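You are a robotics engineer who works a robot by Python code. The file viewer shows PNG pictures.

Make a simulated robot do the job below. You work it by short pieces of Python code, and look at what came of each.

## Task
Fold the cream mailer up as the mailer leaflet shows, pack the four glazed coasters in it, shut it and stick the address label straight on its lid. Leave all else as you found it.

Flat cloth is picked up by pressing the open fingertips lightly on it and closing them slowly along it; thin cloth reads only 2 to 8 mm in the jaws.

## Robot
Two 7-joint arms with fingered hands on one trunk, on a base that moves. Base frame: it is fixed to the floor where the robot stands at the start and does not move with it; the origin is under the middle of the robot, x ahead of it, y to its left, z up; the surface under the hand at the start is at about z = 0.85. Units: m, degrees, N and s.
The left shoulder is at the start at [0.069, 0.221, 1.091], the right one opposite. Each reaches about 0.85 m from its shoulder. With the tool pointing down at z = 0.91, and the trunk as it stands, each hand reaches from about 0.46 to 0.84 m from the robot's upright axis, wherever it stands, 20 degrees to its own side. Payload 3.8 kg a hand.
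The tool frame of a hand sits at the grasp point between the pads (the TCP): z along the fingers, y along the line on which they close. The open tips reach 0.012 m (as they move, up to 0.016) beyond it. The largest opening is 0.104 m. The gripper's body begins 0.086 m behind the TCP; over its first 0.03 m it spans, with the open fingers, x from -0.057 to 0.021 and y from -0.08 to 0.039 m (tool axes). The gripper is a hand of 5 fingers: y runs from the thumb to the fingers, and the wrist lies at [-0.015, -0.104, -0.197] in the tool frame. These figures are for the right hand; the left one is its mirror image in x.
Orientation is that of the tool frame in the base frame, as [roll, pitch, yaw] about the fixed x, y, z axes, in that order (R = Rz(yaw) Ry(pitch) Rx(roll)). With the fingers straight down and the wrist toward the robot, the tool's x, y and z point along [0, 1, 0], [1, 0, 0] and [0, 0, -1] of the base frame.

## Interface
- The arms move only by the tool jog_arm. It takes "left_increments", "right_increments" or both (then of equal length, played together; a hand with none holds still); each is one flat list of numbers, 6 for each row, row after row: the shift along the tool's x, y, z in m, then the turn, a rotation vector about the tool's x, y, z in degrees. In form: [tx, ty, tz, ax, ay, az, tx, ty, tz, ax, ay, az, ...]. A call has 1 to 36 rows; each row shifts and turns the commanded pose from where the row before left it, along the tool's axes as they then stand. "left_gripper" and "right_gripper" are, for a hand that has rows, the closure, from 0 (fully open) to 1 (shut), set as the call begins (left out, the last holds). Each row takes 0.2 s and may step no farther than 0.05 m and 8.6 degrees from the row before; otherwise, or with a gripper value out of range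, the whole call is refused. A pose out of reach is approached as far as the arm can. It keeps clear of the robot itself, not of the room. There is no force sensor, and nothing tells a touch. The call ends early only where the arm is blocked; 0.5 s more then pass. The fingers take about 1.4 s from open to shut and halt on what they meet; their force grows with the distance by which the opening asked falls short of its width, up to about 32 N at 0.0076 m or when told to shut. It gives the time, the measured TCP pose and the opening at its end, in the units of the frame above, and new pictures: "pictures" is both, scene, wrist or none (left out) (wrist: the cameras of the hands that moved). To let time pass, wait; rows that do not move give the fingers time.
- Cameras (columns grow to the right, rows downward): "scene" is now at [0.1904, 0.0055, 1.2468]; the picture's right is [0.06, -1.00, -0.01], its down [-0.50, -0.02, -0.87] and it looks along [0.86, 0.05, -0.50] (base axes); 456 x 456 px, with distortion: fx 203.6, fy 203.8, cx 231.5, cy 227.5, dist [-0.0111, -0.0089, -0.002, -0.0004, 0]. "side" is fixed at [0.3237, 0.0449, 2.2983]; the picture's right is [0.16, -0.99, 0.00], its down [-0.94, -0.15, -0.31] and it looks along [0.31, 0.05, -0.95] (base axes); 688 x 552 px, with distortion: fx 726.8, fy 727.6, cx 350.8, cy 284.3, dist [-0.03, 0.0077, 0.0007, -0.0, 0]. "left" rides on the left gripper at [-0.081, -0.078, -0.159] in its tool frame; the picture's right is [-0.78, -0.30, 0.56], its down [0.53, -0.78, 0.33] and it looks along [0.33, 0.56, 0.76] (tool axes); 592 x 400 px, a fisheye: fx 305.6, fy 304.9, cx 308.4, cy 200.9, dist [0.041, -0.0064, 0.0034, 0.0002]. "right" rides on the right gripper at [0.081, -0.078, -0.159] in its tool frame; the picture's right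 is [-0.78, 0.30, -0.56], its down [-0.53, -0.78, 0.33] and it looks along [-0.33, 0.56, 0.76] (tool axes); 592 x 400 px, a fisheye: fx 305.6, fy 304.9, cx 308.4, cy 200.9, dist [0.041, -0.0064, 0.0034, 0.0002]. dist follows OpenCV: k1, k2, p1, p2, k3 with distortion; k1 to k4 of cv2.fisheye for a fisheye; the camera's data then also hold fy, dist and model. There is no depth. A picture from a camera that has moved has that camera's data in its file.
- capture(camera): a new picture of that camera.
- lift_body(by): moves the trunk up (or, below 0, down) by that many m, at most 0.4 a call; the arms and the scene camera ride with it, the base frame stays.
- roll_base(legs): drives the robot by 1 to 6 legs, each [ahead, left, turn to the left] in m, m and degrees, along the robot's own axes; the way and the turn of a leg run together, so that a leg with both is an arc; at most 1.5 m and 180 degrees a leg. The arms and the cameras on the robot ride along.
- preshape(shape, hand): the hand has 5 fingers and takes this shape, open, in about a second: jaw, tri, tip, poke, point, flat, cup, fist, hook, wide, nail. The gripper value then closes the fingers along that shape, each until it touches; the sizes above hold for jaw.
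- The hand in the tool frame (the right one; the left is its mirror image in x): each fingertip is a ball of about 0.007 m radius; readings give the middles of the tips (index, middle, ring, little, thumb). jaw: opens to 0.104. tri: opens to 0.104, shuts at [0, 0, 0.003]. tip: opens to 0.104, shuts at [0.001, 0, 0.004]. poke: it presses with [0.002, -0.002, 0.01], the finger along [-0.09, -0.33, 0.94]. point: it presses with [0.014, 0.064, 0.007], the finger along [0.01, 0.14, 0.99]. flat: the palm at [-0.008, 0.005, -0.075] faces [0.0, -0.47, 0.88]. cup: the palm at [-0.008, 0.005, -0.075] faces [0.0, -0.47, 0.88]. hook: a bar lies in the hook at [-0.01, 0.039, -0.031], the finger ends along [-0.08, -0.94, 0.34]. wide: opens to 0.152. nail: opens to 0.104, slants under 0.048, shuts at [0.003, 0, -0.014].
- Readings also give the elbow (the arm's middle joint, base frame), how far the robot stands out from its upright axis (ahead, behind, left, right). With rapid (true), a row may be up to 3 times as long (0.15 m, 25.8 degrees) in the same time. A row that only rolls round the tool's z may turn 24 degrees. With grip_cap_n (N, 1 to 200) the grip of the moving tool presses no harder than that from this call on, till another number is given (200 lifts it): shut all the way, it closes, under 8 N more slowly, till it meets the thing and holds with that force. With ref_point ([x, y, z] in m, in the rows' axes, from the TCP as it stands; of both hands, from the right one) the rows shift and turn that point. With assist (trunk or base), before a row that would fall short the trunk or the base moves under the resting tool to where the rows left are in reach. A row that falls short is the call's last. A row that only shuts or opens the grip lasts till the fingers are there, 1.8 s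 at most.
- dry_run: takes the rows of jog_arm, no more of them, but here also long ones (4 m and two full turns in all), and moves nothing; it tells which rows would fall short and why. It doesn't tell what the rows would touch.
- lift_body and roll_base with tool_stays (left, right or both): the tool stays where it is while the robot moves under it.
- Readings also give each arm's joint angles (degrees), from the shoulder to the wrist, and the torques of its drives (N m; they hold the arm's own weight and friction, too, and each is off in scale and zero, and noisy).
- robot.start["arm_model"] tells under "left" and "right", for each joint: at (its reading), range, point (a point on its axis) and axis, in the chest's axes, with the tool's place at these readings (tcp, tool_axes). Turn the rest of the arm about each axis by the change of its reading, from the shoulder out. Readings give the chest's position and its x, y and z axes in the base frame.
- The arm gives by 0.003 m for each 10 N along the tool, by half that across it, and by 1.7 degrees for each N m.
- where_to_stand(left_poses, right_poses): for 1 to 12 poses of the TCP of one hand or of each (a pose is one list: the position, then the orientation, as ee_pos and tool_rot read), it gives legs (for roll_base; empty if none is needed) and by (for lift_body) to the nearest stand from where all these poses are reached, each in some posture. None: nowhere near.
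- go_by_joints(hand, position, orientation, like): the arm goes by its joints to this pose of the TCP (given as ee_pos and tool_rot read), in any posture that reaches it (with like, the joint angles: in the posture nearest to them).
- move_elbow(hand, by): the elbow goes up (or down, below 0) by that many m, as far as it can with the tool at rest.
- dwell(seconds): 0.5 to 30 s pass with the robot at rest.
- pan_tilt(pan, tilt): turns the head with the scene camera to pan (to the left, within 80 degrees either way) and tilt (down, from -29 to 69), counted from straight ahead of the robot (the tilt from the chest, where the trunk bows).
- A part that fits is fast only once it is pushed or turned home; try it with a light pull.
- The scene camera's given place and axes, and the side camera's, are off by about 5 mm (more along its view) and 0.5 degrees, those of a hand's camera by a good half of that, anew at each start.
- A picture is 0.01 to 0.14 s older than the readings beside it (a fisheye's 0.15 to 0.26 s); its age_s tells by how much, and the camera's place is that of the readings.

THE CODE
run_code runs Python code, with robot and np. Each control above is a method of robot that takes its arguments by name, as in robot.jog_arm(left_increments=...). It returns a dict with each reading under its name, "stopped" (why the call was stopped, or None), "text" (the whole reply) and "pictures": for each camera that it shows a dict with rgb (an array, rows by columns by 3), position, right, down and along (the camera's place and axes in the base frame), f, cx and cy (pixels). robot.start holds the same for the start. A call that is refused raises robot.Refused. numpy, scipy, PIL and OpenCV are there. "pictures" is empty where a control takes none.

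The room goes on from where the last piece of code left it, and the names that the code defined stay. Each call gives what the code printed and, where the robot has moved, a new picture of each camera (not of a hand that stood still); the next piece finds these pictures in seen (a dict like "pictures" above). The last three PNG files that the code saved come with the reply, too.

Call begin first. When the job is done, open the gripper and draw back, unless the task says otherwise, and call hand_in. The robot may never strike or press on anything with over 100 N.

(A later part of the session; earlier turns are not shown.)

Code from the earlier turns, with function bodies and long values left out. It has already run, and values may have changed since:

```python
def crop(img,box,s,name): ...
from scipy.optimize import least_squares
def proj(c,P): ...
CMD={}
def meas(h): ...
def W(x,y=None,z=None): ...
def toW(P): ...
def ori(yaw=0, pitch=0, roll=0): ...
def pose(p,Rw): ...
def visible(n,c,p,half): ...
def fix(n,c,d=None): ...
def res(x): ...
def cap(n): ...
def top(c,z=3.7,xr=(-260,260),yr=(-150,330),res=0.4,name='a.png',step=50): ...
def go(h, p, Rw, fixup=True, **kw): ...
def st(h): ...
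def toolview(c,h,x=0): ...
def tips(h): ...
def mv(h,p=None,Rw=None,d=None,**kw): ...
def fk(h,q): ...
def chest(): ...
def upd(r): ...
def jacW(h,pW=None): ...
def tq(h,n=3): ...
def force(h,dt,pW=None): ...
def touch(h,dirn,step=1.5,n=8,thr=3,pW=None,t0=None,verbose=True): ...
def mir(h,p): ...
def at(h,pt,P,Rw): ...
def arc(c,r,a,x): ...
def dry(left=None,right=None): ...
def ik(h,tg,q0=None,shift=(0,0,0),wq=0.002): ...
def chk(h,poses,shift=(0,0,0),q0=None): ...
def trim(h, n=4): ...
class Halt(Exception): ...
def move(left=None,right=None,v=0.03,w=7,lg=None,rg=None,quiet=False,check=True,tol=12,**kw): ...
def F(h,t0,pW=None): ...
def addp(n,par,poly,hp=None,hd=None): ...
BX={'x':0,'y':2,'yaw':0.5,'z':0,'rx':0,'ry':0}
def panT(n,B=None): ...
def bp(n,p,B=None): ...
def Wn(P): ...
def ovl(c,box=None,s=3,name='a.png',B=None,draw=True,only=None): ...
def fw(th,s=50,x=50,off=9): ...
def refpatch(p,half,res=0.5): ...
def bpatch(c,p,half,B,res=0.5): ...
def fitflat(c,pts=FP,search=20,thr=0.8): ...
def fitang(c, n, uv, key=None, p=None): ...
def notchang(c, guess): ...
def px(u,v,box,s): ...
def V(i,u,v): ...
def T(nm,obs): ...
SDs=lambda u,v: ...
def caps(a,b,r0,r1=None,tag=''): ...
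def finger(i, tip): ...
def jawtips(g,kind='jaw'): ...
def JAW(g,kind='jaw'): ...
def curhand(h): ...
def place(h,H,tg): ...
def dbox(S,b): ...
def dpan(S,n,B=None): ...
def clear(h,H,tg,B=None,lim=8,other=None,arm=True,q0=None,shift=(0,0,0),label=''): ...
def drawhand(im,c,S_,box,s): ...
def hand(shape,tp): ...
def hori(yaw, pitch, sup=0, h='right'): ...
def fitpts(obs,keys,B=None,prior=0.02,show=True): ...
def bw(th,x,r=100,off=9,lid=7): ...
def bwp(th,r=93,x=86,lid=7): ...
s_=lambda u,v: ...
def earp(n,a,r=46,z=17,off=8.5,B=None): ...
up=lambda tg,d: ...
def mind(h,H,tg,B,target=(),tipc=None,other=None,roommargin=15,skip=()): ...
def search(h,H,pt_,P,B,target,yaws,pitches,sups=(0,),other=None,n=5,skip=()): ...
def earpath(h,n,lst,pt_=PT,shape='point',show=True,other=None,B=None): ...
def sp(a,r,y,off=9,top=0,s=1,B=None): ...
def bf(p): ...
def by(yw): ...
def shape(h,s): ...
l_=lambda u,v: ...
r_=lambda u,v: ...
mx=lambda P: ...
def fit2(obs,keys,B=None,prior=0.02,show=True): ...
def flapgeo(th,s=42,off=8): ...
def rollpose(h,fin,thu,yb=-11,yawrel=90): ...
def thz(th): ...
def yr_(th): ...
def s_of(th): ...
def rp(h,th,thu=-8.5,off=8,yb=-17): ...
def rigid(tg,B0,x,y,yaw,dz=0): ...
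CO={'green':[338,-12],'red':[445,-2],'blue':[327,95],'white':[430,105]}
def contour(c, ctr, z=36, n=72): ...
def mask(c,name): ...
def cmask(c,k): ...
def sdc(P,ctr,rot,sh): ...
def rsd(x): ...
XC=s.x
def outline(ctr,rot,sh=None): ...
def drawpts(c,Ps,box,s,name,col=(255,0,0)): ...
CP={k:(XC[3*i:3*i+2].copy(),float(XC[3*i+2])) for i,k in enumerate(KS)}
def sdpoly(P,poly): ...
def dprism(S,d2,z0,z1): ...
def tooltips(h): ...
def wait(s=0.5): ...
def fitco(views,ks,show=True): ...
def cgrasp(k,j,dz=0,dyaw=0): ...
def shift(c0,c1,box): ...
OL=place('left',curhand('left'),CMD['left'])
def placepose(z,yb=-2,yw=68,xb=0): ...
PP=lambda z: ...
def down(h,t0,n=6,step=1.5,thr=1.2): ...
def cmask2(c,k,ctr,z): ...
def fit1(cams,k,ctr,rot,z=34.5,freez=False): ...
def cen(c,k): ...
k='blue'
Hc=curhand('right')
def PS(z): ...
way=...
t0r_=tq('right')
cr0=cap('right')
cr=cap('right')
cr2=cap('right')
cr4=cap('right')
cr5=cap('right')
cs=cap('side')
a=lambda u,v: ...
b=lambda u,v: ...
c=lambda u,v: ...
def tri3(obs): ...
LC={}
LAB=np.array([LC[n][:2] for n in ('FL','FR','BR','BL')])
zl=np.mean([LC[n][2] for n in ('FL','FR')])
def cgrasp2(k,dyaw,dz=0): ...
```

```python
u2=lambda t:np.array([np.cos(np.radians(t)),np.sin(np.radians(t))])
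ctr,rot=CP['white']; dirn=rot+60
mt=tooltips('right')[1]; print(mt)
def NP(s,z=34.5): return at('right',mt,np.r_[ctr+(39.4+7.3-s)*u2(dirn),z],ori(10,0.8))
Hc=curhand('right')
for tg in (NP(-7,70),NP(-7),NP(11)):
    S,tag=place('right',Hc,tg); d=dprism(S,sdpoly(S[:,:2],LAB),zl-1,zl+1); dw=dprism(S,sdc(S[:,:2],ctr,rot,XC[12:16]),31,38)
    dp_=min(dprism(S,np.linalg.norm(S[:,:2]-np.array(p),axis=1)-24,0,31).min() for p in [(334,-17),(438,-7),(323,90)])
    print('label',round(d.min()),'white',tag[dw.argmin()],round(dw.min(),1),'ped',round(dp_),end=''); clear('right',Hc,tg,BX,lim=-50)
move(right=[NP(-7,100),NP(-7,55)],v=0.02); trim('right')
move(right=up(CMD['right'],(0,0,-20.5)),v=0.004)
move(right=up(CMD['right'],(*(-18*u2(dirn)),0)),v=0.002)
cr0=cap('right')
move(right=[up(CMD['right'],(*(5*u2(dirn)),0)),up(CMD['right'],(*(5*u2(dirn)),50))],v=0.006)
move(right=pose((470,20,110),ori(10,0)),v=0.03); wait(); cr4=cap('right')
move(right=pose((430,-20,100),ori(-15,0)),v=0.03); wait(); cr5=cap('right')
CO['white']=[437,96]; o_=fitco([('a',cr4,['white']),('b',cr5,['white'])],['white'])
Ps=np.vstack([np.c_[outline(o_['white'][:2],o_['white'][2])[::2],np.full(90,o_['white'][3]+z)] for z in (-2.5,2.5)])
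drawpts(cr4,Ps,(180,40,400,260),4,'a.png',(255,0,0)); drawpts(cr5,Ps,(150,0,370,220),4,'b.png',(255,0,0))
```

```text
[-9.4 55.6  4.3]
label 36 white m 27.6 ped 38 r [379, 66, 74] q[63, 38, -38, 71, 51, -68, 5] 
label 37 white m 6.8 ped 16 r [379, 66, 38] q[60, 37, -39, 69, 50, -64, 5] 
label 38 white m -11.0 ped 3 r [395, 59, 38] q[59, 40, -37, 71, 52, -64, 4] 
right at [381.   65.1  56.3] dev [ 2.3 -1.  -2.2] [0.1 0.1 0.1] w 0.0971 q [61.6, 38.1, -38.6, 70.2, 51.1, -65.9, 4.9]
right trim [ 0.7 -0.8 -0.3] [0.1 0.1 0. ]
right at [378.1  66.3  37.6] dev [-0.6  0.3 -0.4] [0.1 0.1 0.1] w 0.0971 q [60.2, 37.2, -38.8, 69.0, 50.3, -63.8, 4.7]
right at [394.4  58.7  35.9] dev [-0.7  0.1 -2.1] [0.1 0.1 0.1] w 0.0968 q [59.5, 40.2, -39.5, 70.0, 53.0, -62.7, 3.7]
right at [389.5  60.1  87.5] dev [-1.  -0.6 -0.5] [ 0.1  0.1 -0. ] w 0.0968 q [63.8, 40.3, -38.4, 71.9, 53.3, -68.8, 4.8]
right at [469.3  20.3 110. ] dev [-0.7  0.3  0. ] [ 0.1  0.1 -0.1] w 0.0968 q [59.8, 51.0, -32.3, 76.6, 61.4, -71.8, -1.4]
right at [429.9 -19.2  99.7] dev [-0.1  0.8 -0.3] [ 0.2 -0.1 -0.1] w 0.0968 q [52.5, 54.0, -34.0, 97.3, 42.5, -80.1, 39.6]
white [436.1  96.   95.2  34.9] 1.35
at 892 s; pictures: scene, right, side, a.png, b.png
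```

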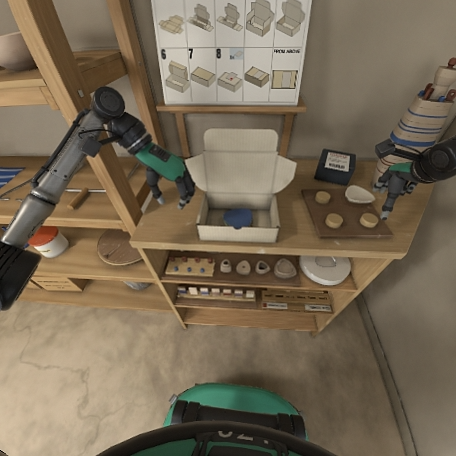

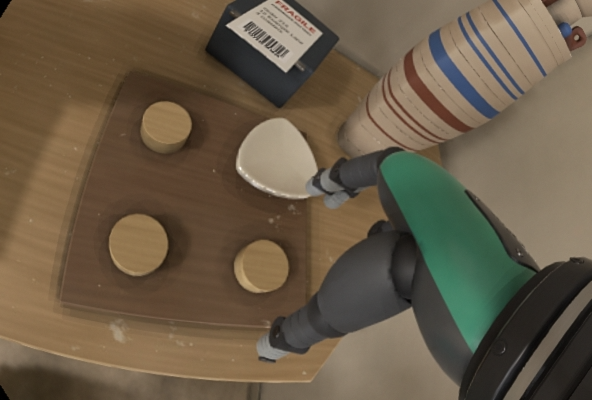

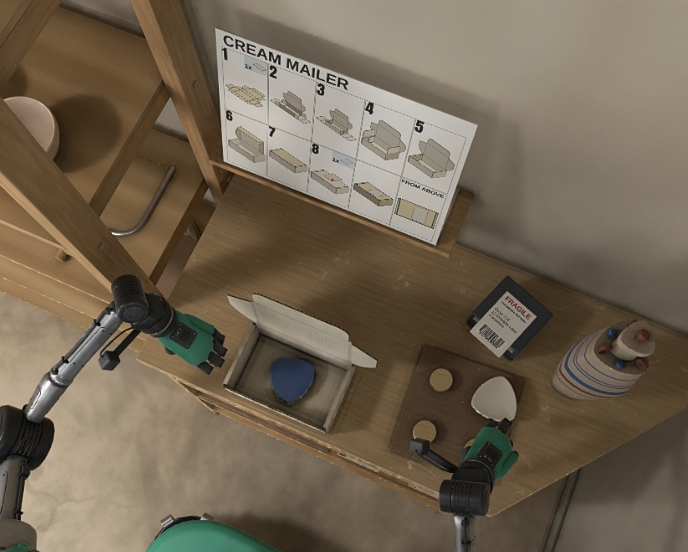

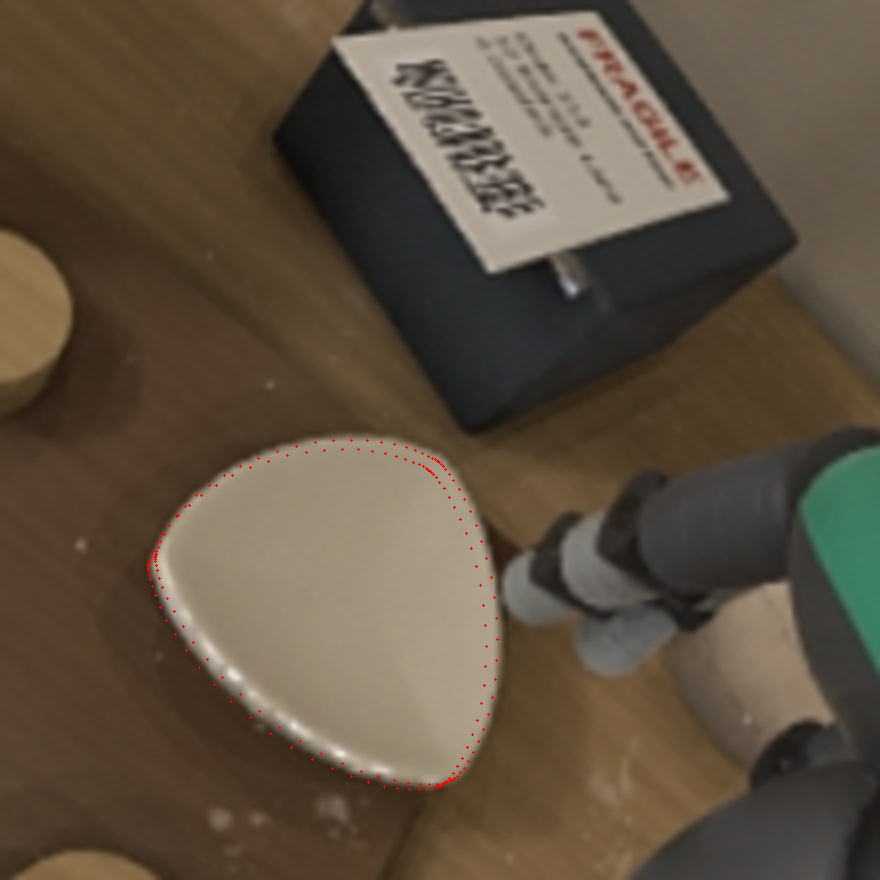

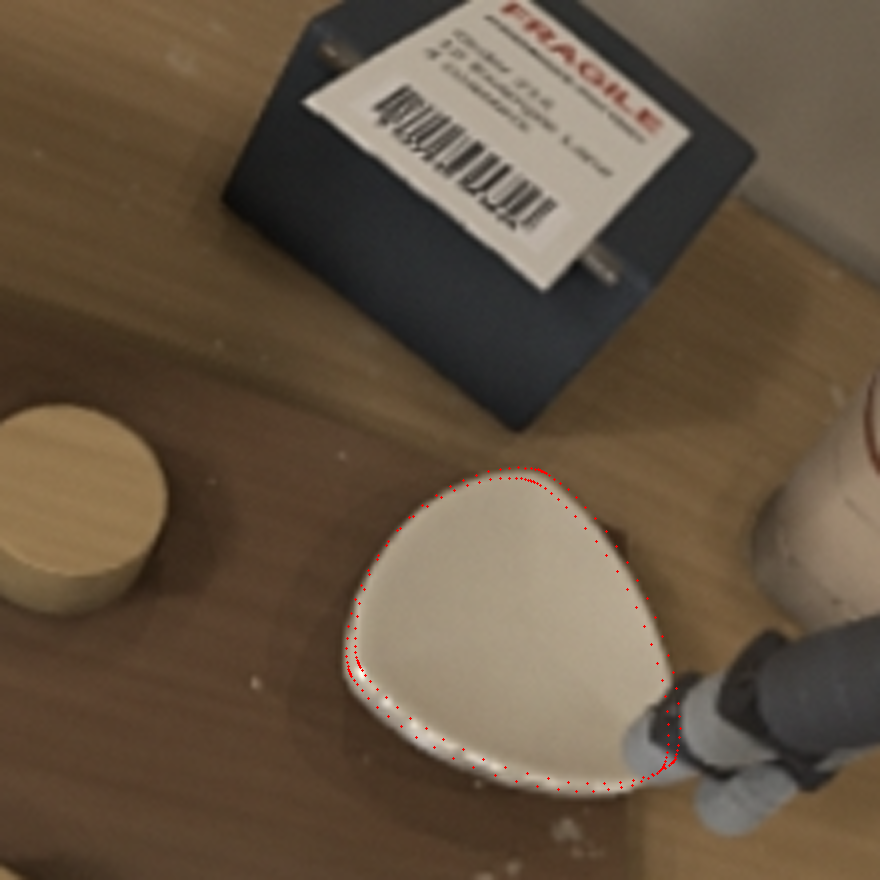

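```python
k='white'; CP[k]=(np.array([436.3,96.0]),95.2); tgR,yw=cgrasp(k,0)
for dz in (0,18,35,50):
    S,tag=place('right',JAW(0.06,'tri'),up(tgR,(0,0,dz))); d=dprism(S,sdpoly(S[:,:2],LAB),zl-1,zl+1); print(dz,tag[d.argmin()],round(d.min(),1))
move(right=[up(tgR,(15,-30,55)),up(tgR,(10,-10,24)),up(tgR,(0,0,17))],v=0.015,rg=0.06); trim('right'); wait()
cr=cap('right'); x=fit1([cr],k,*CP[k]); m_=toW(meas('right')[0]); c_=toW(CMD['right'][0]); print(np.round(m_,1),np.round(c_,1))
corr=0.6*((x[:2]-CP[k][0])-(m_-c_)[:2]); print(corr)
Ps=np.vstack([np.c_[outline(x[:2],x[2])[::2],np.full(90,z)] for z in XC[16:18]]); drawpts(cr,Ps,(180,90,430,360),4,'a.png',(255,0,0))
```

```text
0 i 11.7
18 i 11.4
35 i 12.5
50 i 14.8
right at [434.7  99.   54.9] dev [-1.3  0.   0.1] [-0.1 -0.2  0.1] w 0.0967 q [68.2, 33.8, -37.7, 52.2, 50.7, -62.3, -2.4]
right trim [-0.4  0.4 -0.4] [-0.  -0.2  0.1]
white [437.4  96.5  95.2  34.5] 103 157 0.32
[436.6  99.8  55.4] [436.   99.   54.8]
[ 0.3348 -0.1984]
at 898 s; pictures: scene, right, side, a.png
```

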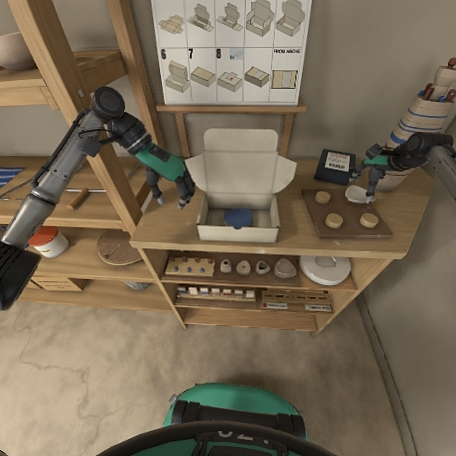

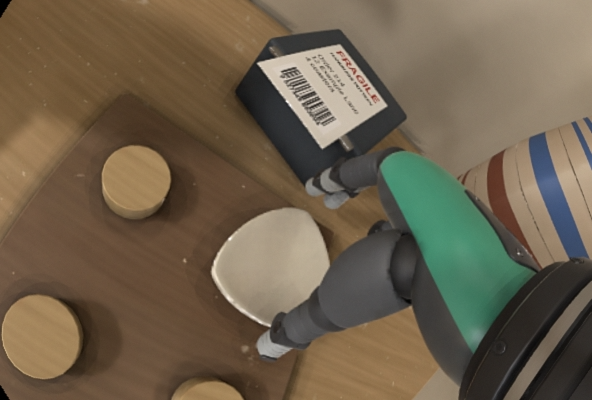

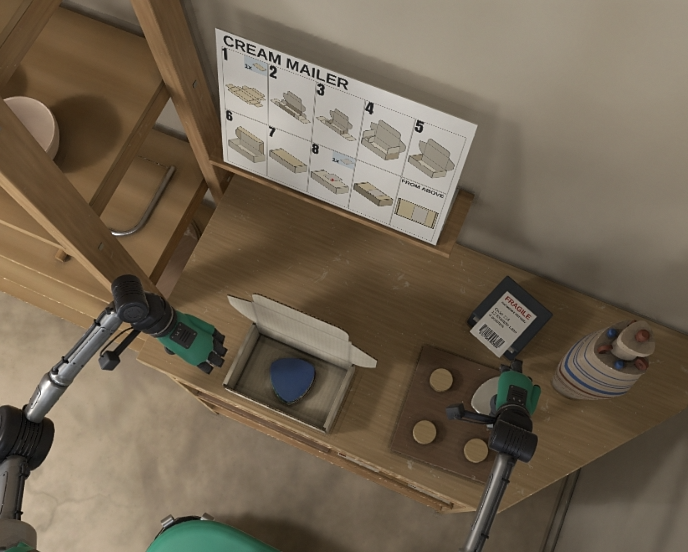

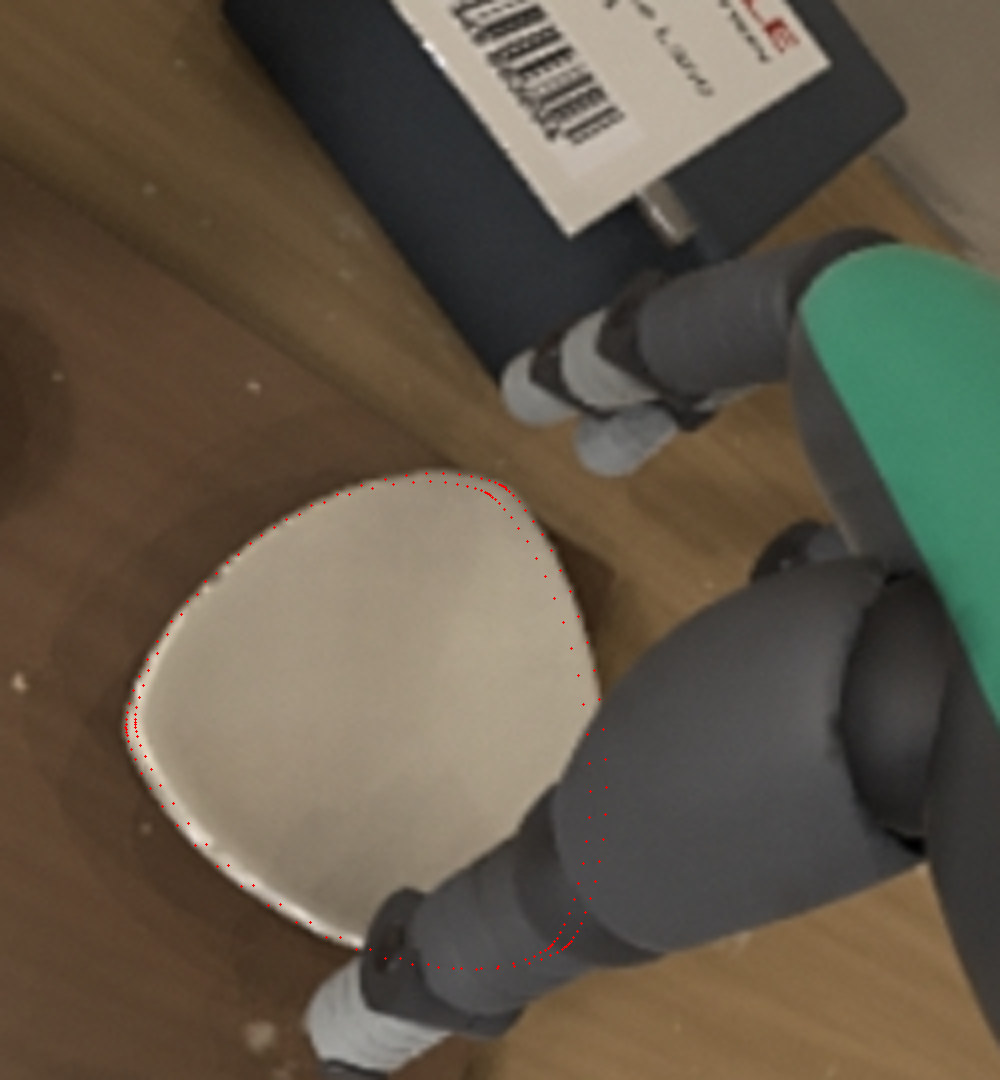

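```python
t0r_=tq('right')
move(right=up(CMD['right'],(0.3,-0.5,-16.8)),v=0.003); print(F('right',t0r_)); print(np.round(tips('right'),1).tolist())
cr0=cap('right')
move(right=CMD['right'],rg=0.3,grip_cap_n=5); wait(1.5); st('right'); print(tooltips('right').tolist())
cr1=cap('right')
move(right=up(CMD['right'],(0,0,6)),v=0.0012); cr2=cap('right'); wait(5); st('right'); print(tooltips('right').tolist())
cr=cap('right'); print([cen(c,k) for c in (cr1,cr2,cr)])
crop(cr0['rgb'],(200,150,400,370),4,'a.png');crop(cr1['rgb'],(200,150,400,370),4,'b.png'); crop(cr['rgb'],(200,150,400,370),4,'c.png')
```

```text
right at [437.6 100.1  39.1] dev [1.3 1.6 1.1] [-0.1 -0.2  0.1] w 0.0967 q [67.4, 33.1, -37.5, 50.2, 50.7, -60.3, -3.6]
[-0.2 -0.6  0.4]
[[423.6, 154.9, 35.8], [442.1, 157.0, 35.9], [463.1, 94.5, 93.8], [474.1, 95.1, 100.8], [442.9, 43.6, 35.9]]
right at [437.9 100.1  38.2] dev [1.6 1.6 0.2] [-0.1 -0.2  0.1] w 0.0858 q [67.4, 33.1, -37.5, 50.3, 50.7, -60.3, -3.6]
right at [437.8 100.1  38.4] dev [1.5 1.6 0.4] [-0.1 -0.2  0.1] w 0.0837 q [67.4, 33.1, -37.5, 50.3, 50.7, -60.3, -3.6]
[[9.1, 48.4, 3.9], [-9.3, 46.8, 3.8], [-25.0, -6.0, -63.4], [-37.1, -6.3, -68.9], [0.2, -48.1, 3.5]]
right at [436.7  99.7  45. ] dev [0.4 1.2 1. ] [-0.1 -0.2  0.1] w 0.0837 q [67.4, 33.4, -37.4, 51.4, 50.6, -61.1, -3.0]
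right at [436.6  99.8  45.1] dev [0.2 1.3 1.1] [-0.1 -0.2  0.1] w 0.0822 q [67.4, 33.4, -37.5, 51.3, 50.6, -61.1, -3.0]
[[8.4, 48.6, 3.3], [-9.3, 46.8, 3.8], [-25.4, -5.6, -63.9], [-37.1, -6.3, -68.9], [0.2, -48.1, 3.5]]
[array([9634.2,   66.5,   51. ]), array([9330.6,   66.5,   50. ]), array([9905.6,   66.9,   52.3])]
at 910 s; pictures: scene, right, side, a.png, b.png, c.png
```

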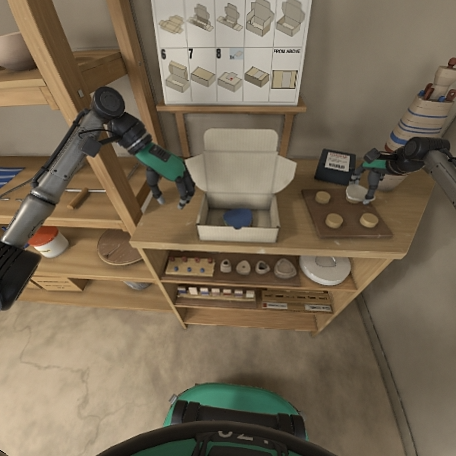

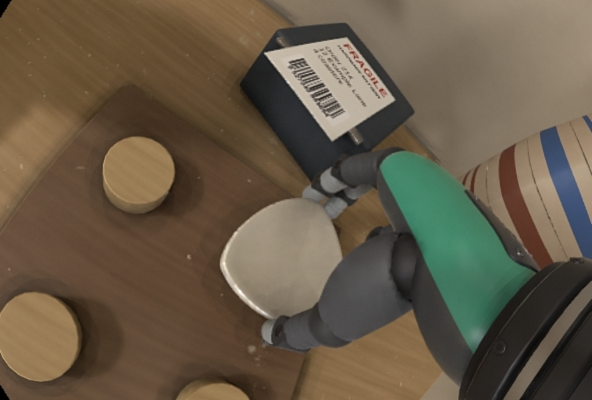

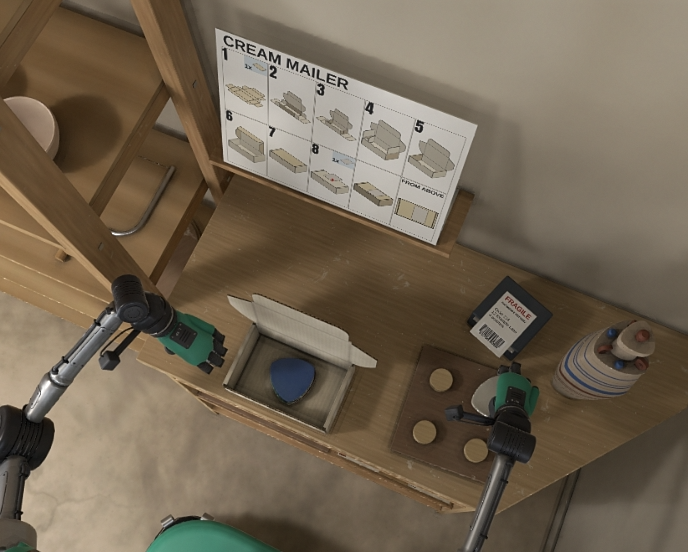

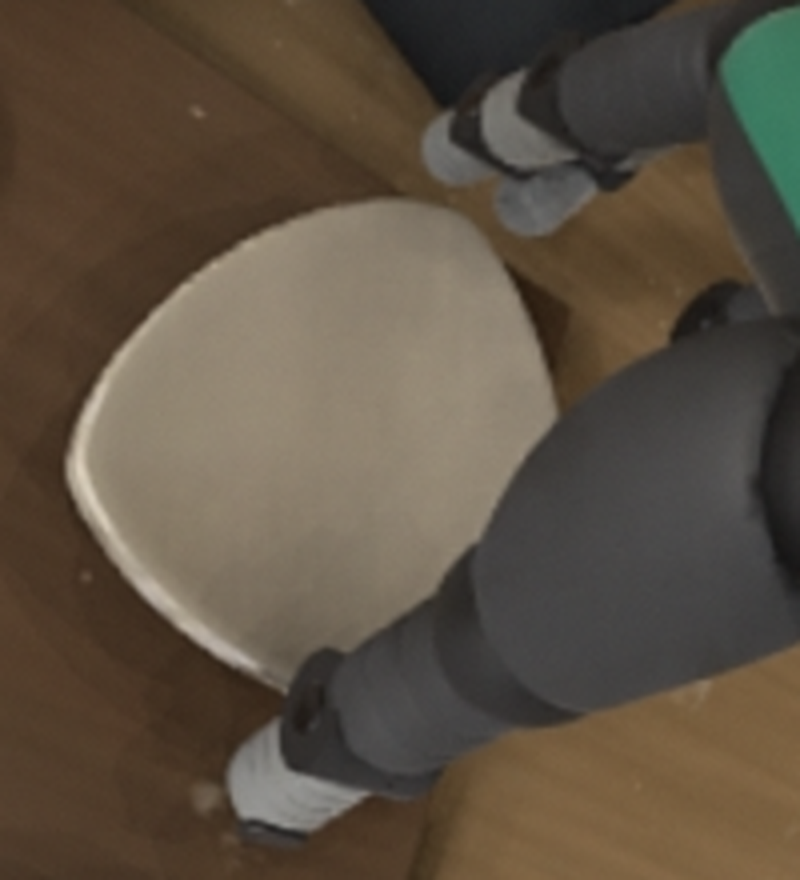

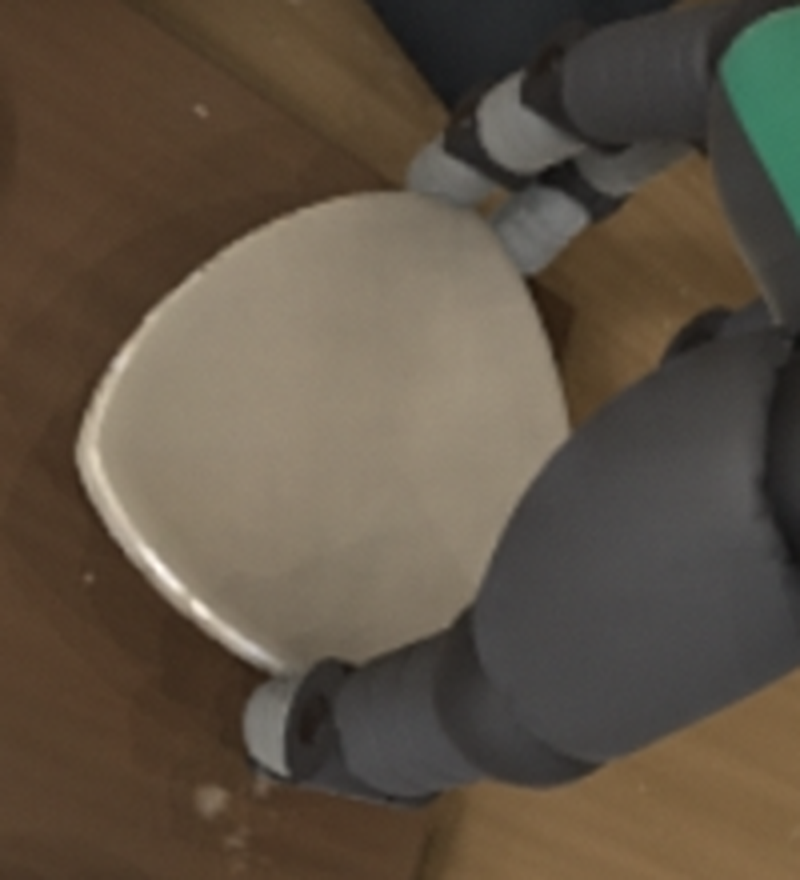

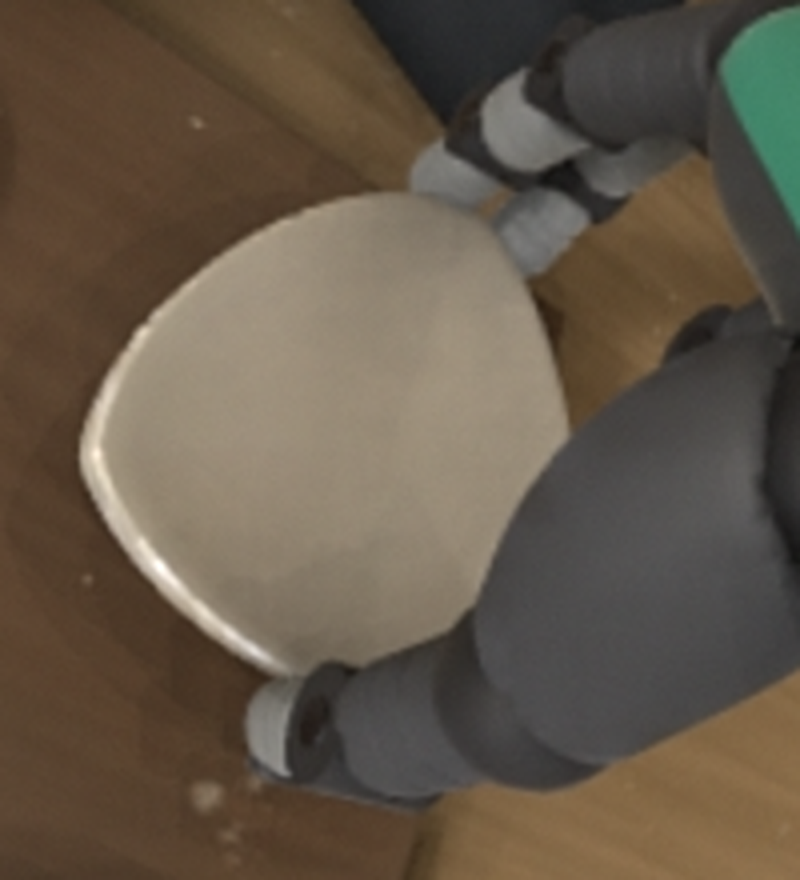

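```python
Hc=curhand('right')
def PS(z): return pose((51.5,-32.0,z),ori(77.3,0.8))
way=[up(CMD['right'],(0,-25,14)),pose((370,10,64),ori(20,0.8)),pose((265,-45,92),ori(62,0.8)),up(PS(97),(100,-12,0)),up(PS(97),(0,-5,0))]
move(right=way[:3],v=0.012,w=4); cr0=cap('right'); print(tooltips('right').tolist()); move(right=way[3:],v=0.012,w=4)
move(right=[PS(70),PS(39)],v=0.007); trim('right')
t0r_=tq('right'); cr0=cap('right')
down('right',t0r_,9)
cr=cap('right'); crop(cr0['rgb'],(180,150,400,370),4,'a.png'); crop(cr['rgb'],(180,150,400,370),4,'b.png')
```

```text
right at [266.3 -43.2  90.9] dev [ 1.3  1.8 -1.1] [ 0.   0.1 -0.1] w 0.0834 q [58.2, 41.5, -37.5, 88.0, 80.0, -78.5, -33.0]
[[8.8, 47.9, 4.3], [-7.9, 46.9, 4.5], [-25.4, -5.6, -63.9], [-37.1, -6.3, -68.9], [-0.1, -47.5, 4.1]]
right at [ 49.1 -36.8  97.4] dev [-2.4  0.2  0.4] [ 0.2 -0.  -0.3] w 0.0834 q [70.5, 12.6, -49.8, 71.1, 73.3, -77.9, -33.8]
right at [ 49.5 -32.2  39.2] dev [-2.  -0.2  0.2] [ 0.3 -0.1 -0.3] w 0.0834 q [65.8, 12.1, -50.9, 67.7, 71.7, -72.9, -38.6]
right trim [-0.6  0.8  0.7] [ 0.3 -0.  -0.3]
[ 51.5 -31.8  36. ] [ 51.5 -32.   37.5] [-0.2 -0.1 -0.1]
[ 51.5 -31.4  36.3] [ 51.5 -32.   36. ] [0.1 0.  1.7]
at 927 s; pictures: scene, right, side, a.png, b.png
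```

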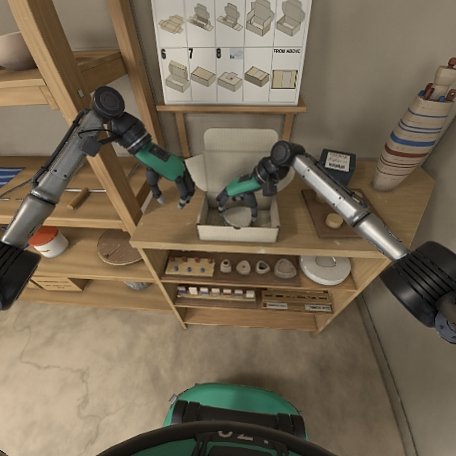

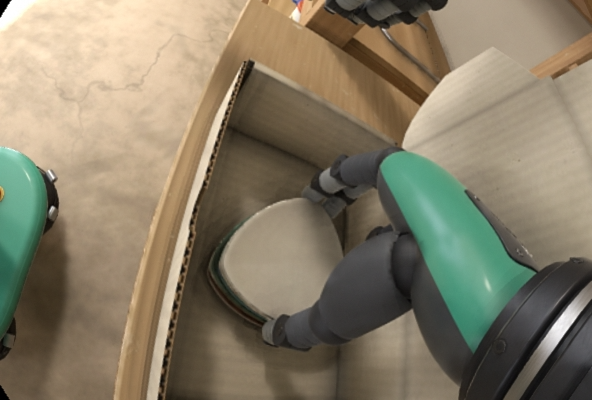

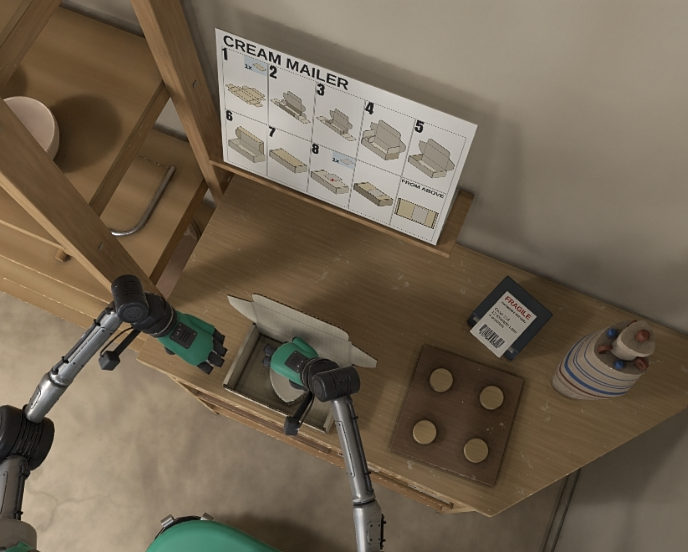

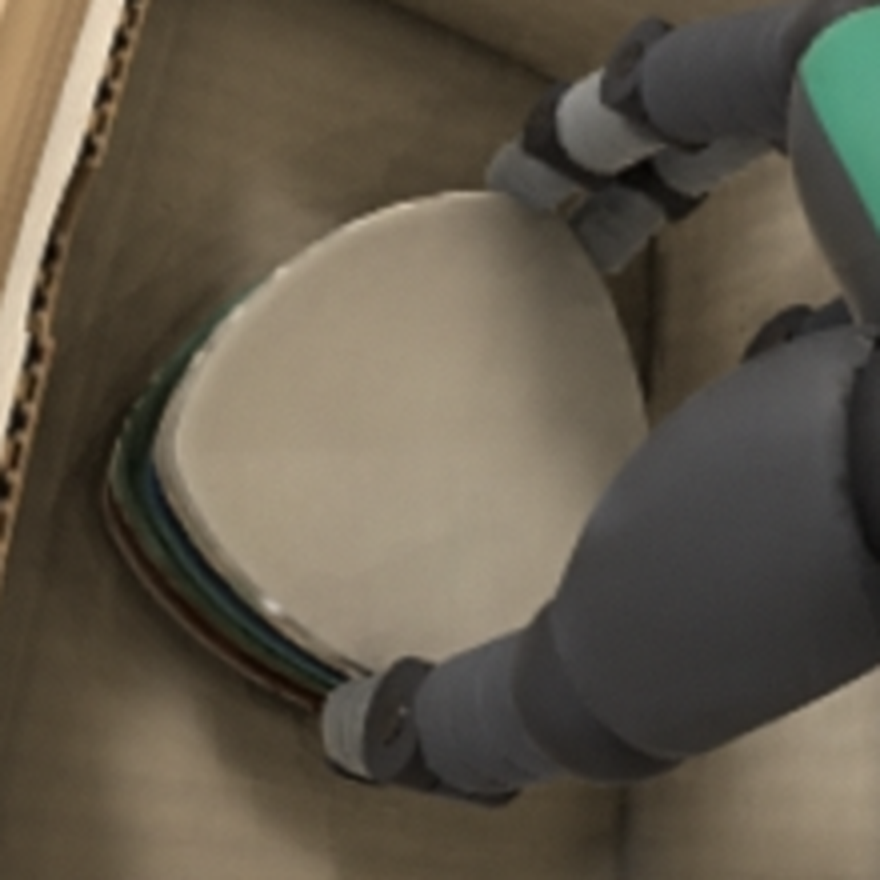

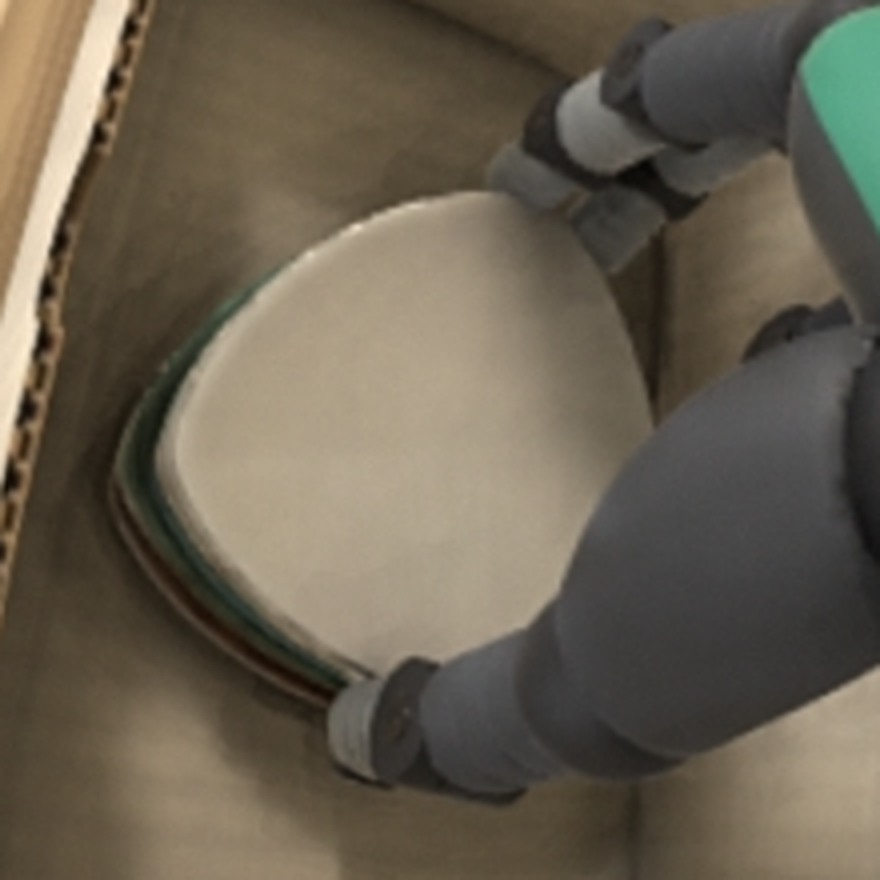

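```python
move(right=CMD['right'],rg=0.04); wait(1.0)
move(right=[up(CMD['right'],(0,0,20)),up(CMD['right'],(0,-5,65))],v=0.01)
move(right=pose((240,-80,120),ori(55,0)),v=0.025); wait(); cr2=cap('right'); cs=cap('side'); cl=cap('left'); cn=cap('scene')
ovl(cs,(210,280,390,450),6,'a.png'); ovl(cr2,(120,0,420,300),4,'b.png'); crop(cs['rgb'],(215,110,450,245),7,'c.png')
```

```text
right at [ 52.7 -31.9  34.4] dev [ 1.2  0.1 -1.6] [-0.4 -0.   0.4] w 0.0972 q [66.5, 12.1, -52.2, 66.0, 73.4, -72.3, -39.8]
right at [ 52.9 -36.6 101.5] dev [1.4 0.4 0.5] [-0.3 -0.   0.4] w 0.0972 q [71.0, 13.0, -49.8, 70.7, 74.5, -78.5, -34.4]
right at [240.  -79.2 118.3] dev [-0.   0.8 -1.7] [-0.1  0.2  0.4] w 0.0972 q [57.4, 44.8, -37.9, 100.8, 76.3, -78.7, -16.5]
at 934 s; pictures: scene, right, side, a.png, b.png, c.png
```

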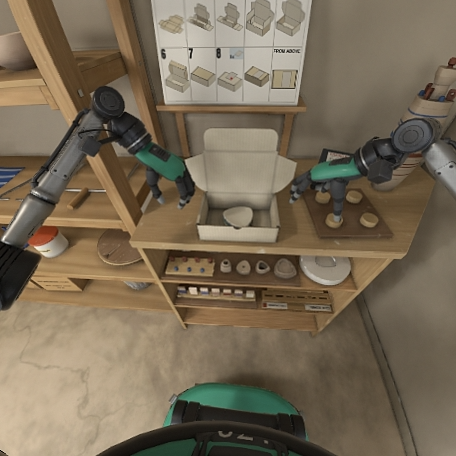

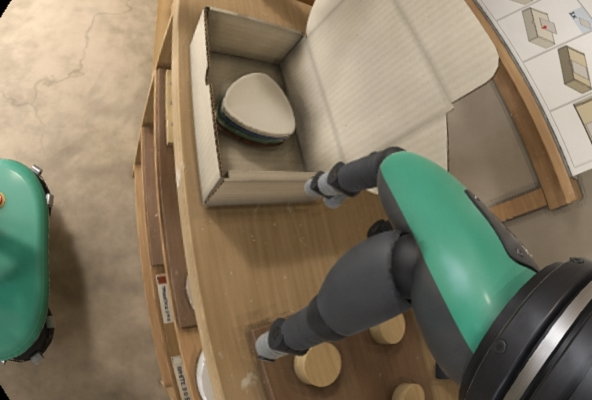

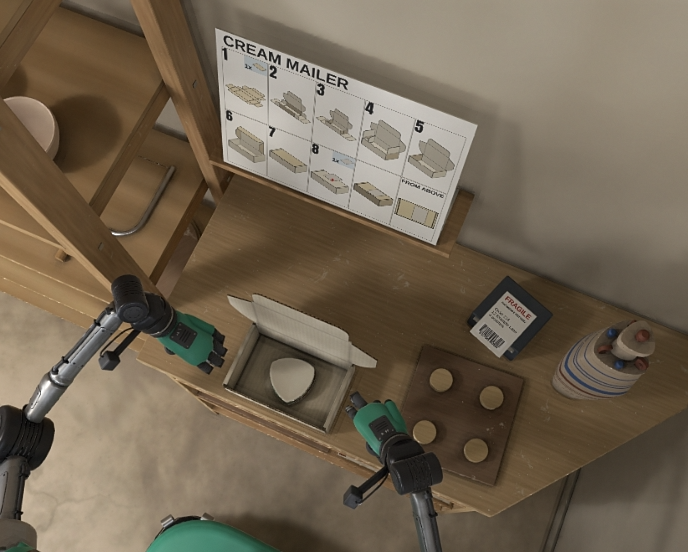

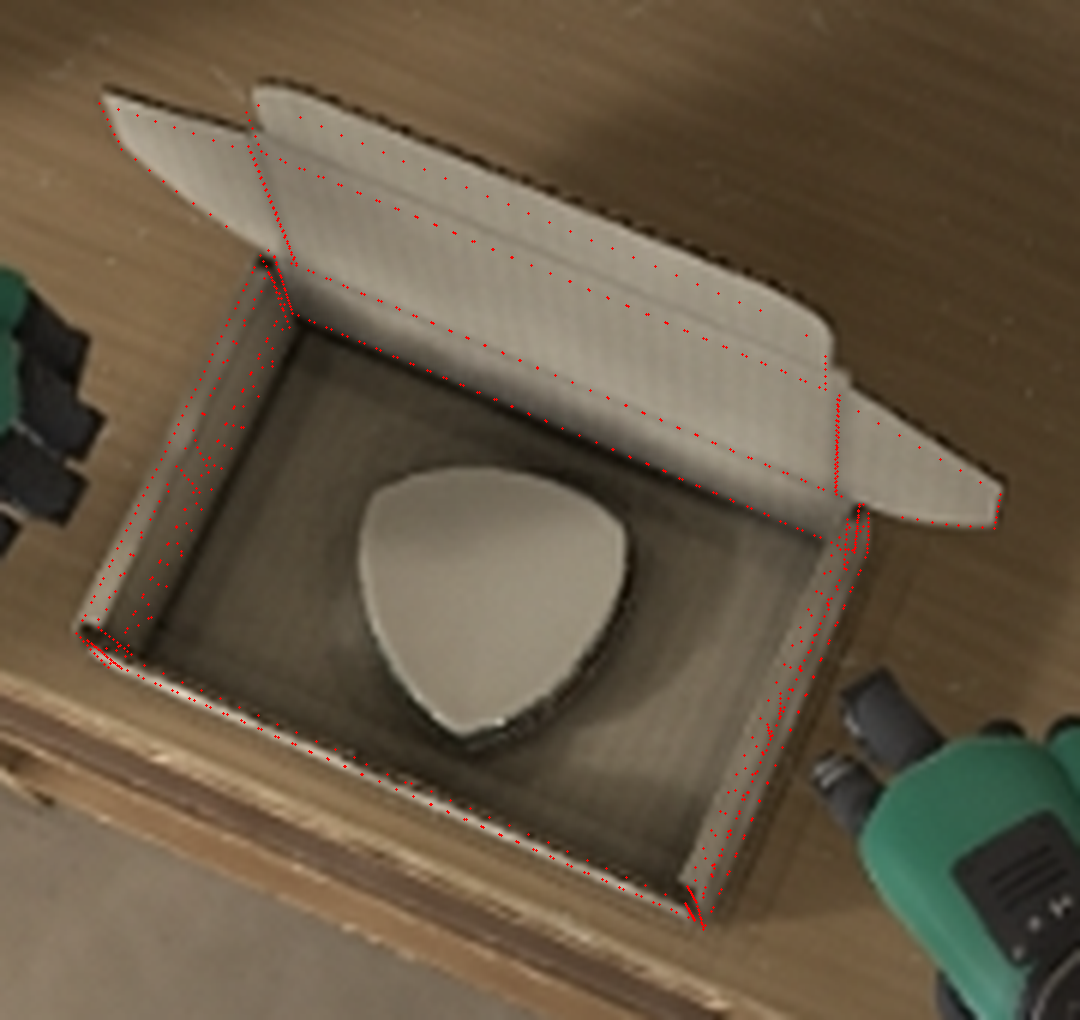

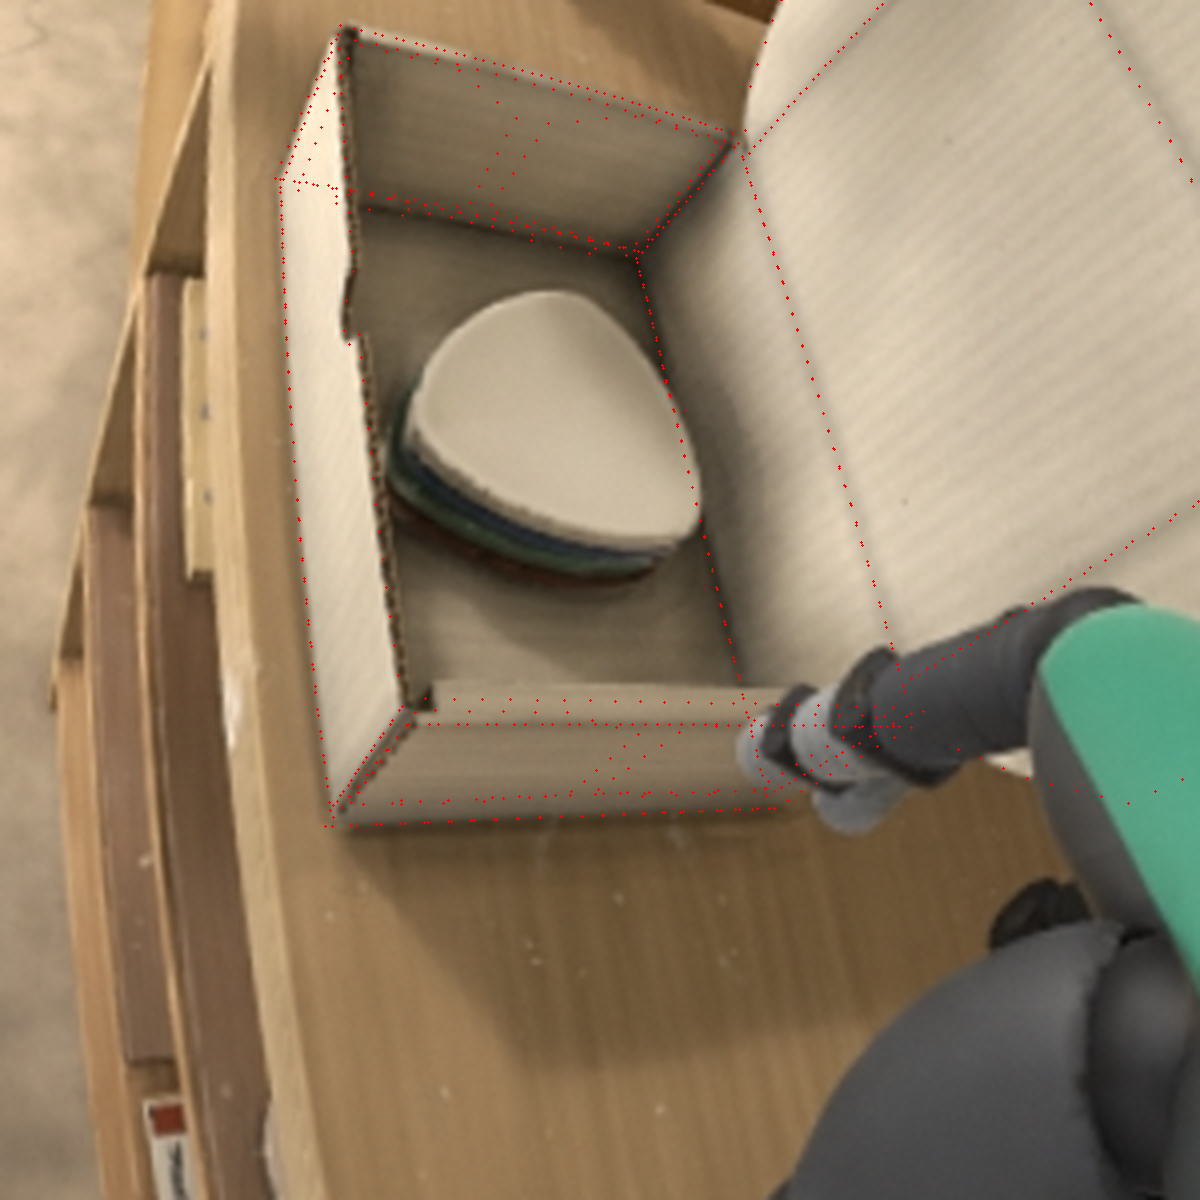

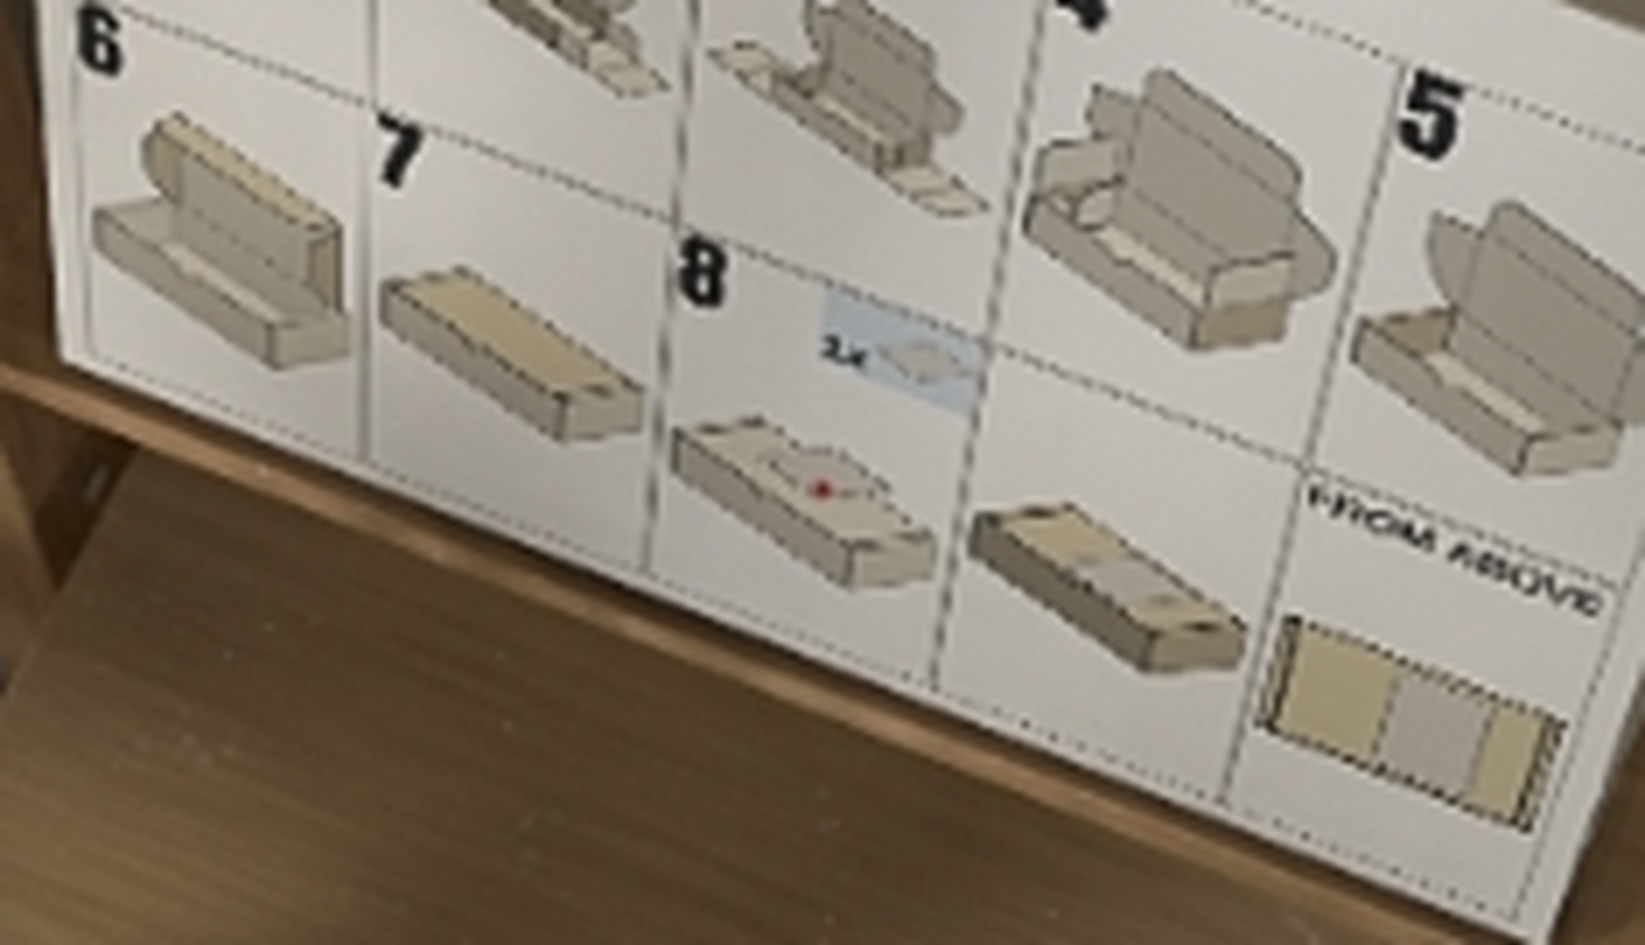

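```python
bs=(210,280,390,450); a=lambda u,v:px(u,v,bs,6); b=lambda u,v:px(u,v,(120,0,420,300),4)
ovl(cn,(170,115,320,255),8,'c.png'); ovl(cr2,(280,0,520,220),5,'b.png')
obs=[(cs,'wingL',(-150.5,234),a(103,90)),(cs,'wingR',(150.5,234),a(1003,482)),(cs,'wingR',(150.5,188),a(995,526)),(cs,'lid',(96.5,259),a(848,372)),(cs,'lid',(-96.5,259),a(248,127)),
(cs,'sideL',(-172,-68),a(78,628)),(cs,'sideR',(172,-68),a(708,912)),(cs,'sideR',(172,68),a(868,508)),(cs,'sideL',(-172,68),a(258,252)),
(cr2,'floor',(108.5,-68),b(336,820)),(cr2,'floor',(-108.5,-68),b(281,180)),(cr2,'sideR',(172,-68),b(412,718)),(cr2,'sideL',(-172,-68),b(343,25))]
B=fit2(obs,['x','y','yaw','lid']); 
for p in [(0,129.5,0),(0,259,0)]: print(np.round(bp('lid',np.array(p,float),B),1))
```

```text
{'x': 53.5, 'y': -36.2, 'yaw': 2.0, 'lid': 0.1}
[[0.1, -0.1], [0.2, -0.5], [0.1, -1.4], [-0.7, 0.9], [0.9, 0.3], [-0.4, 0.1], [-1.9, -1.8], [-0.1, 0.1], [0.3, -0.2], [-1.4, 0.7], [-0.4, -0.8], [0.4, 0.4], [0.4, -0.1]]
[51.  33.3 66.1]
[ 50.8  39.8 195.5]
at 934 s; pictures: c.png, b.png
```

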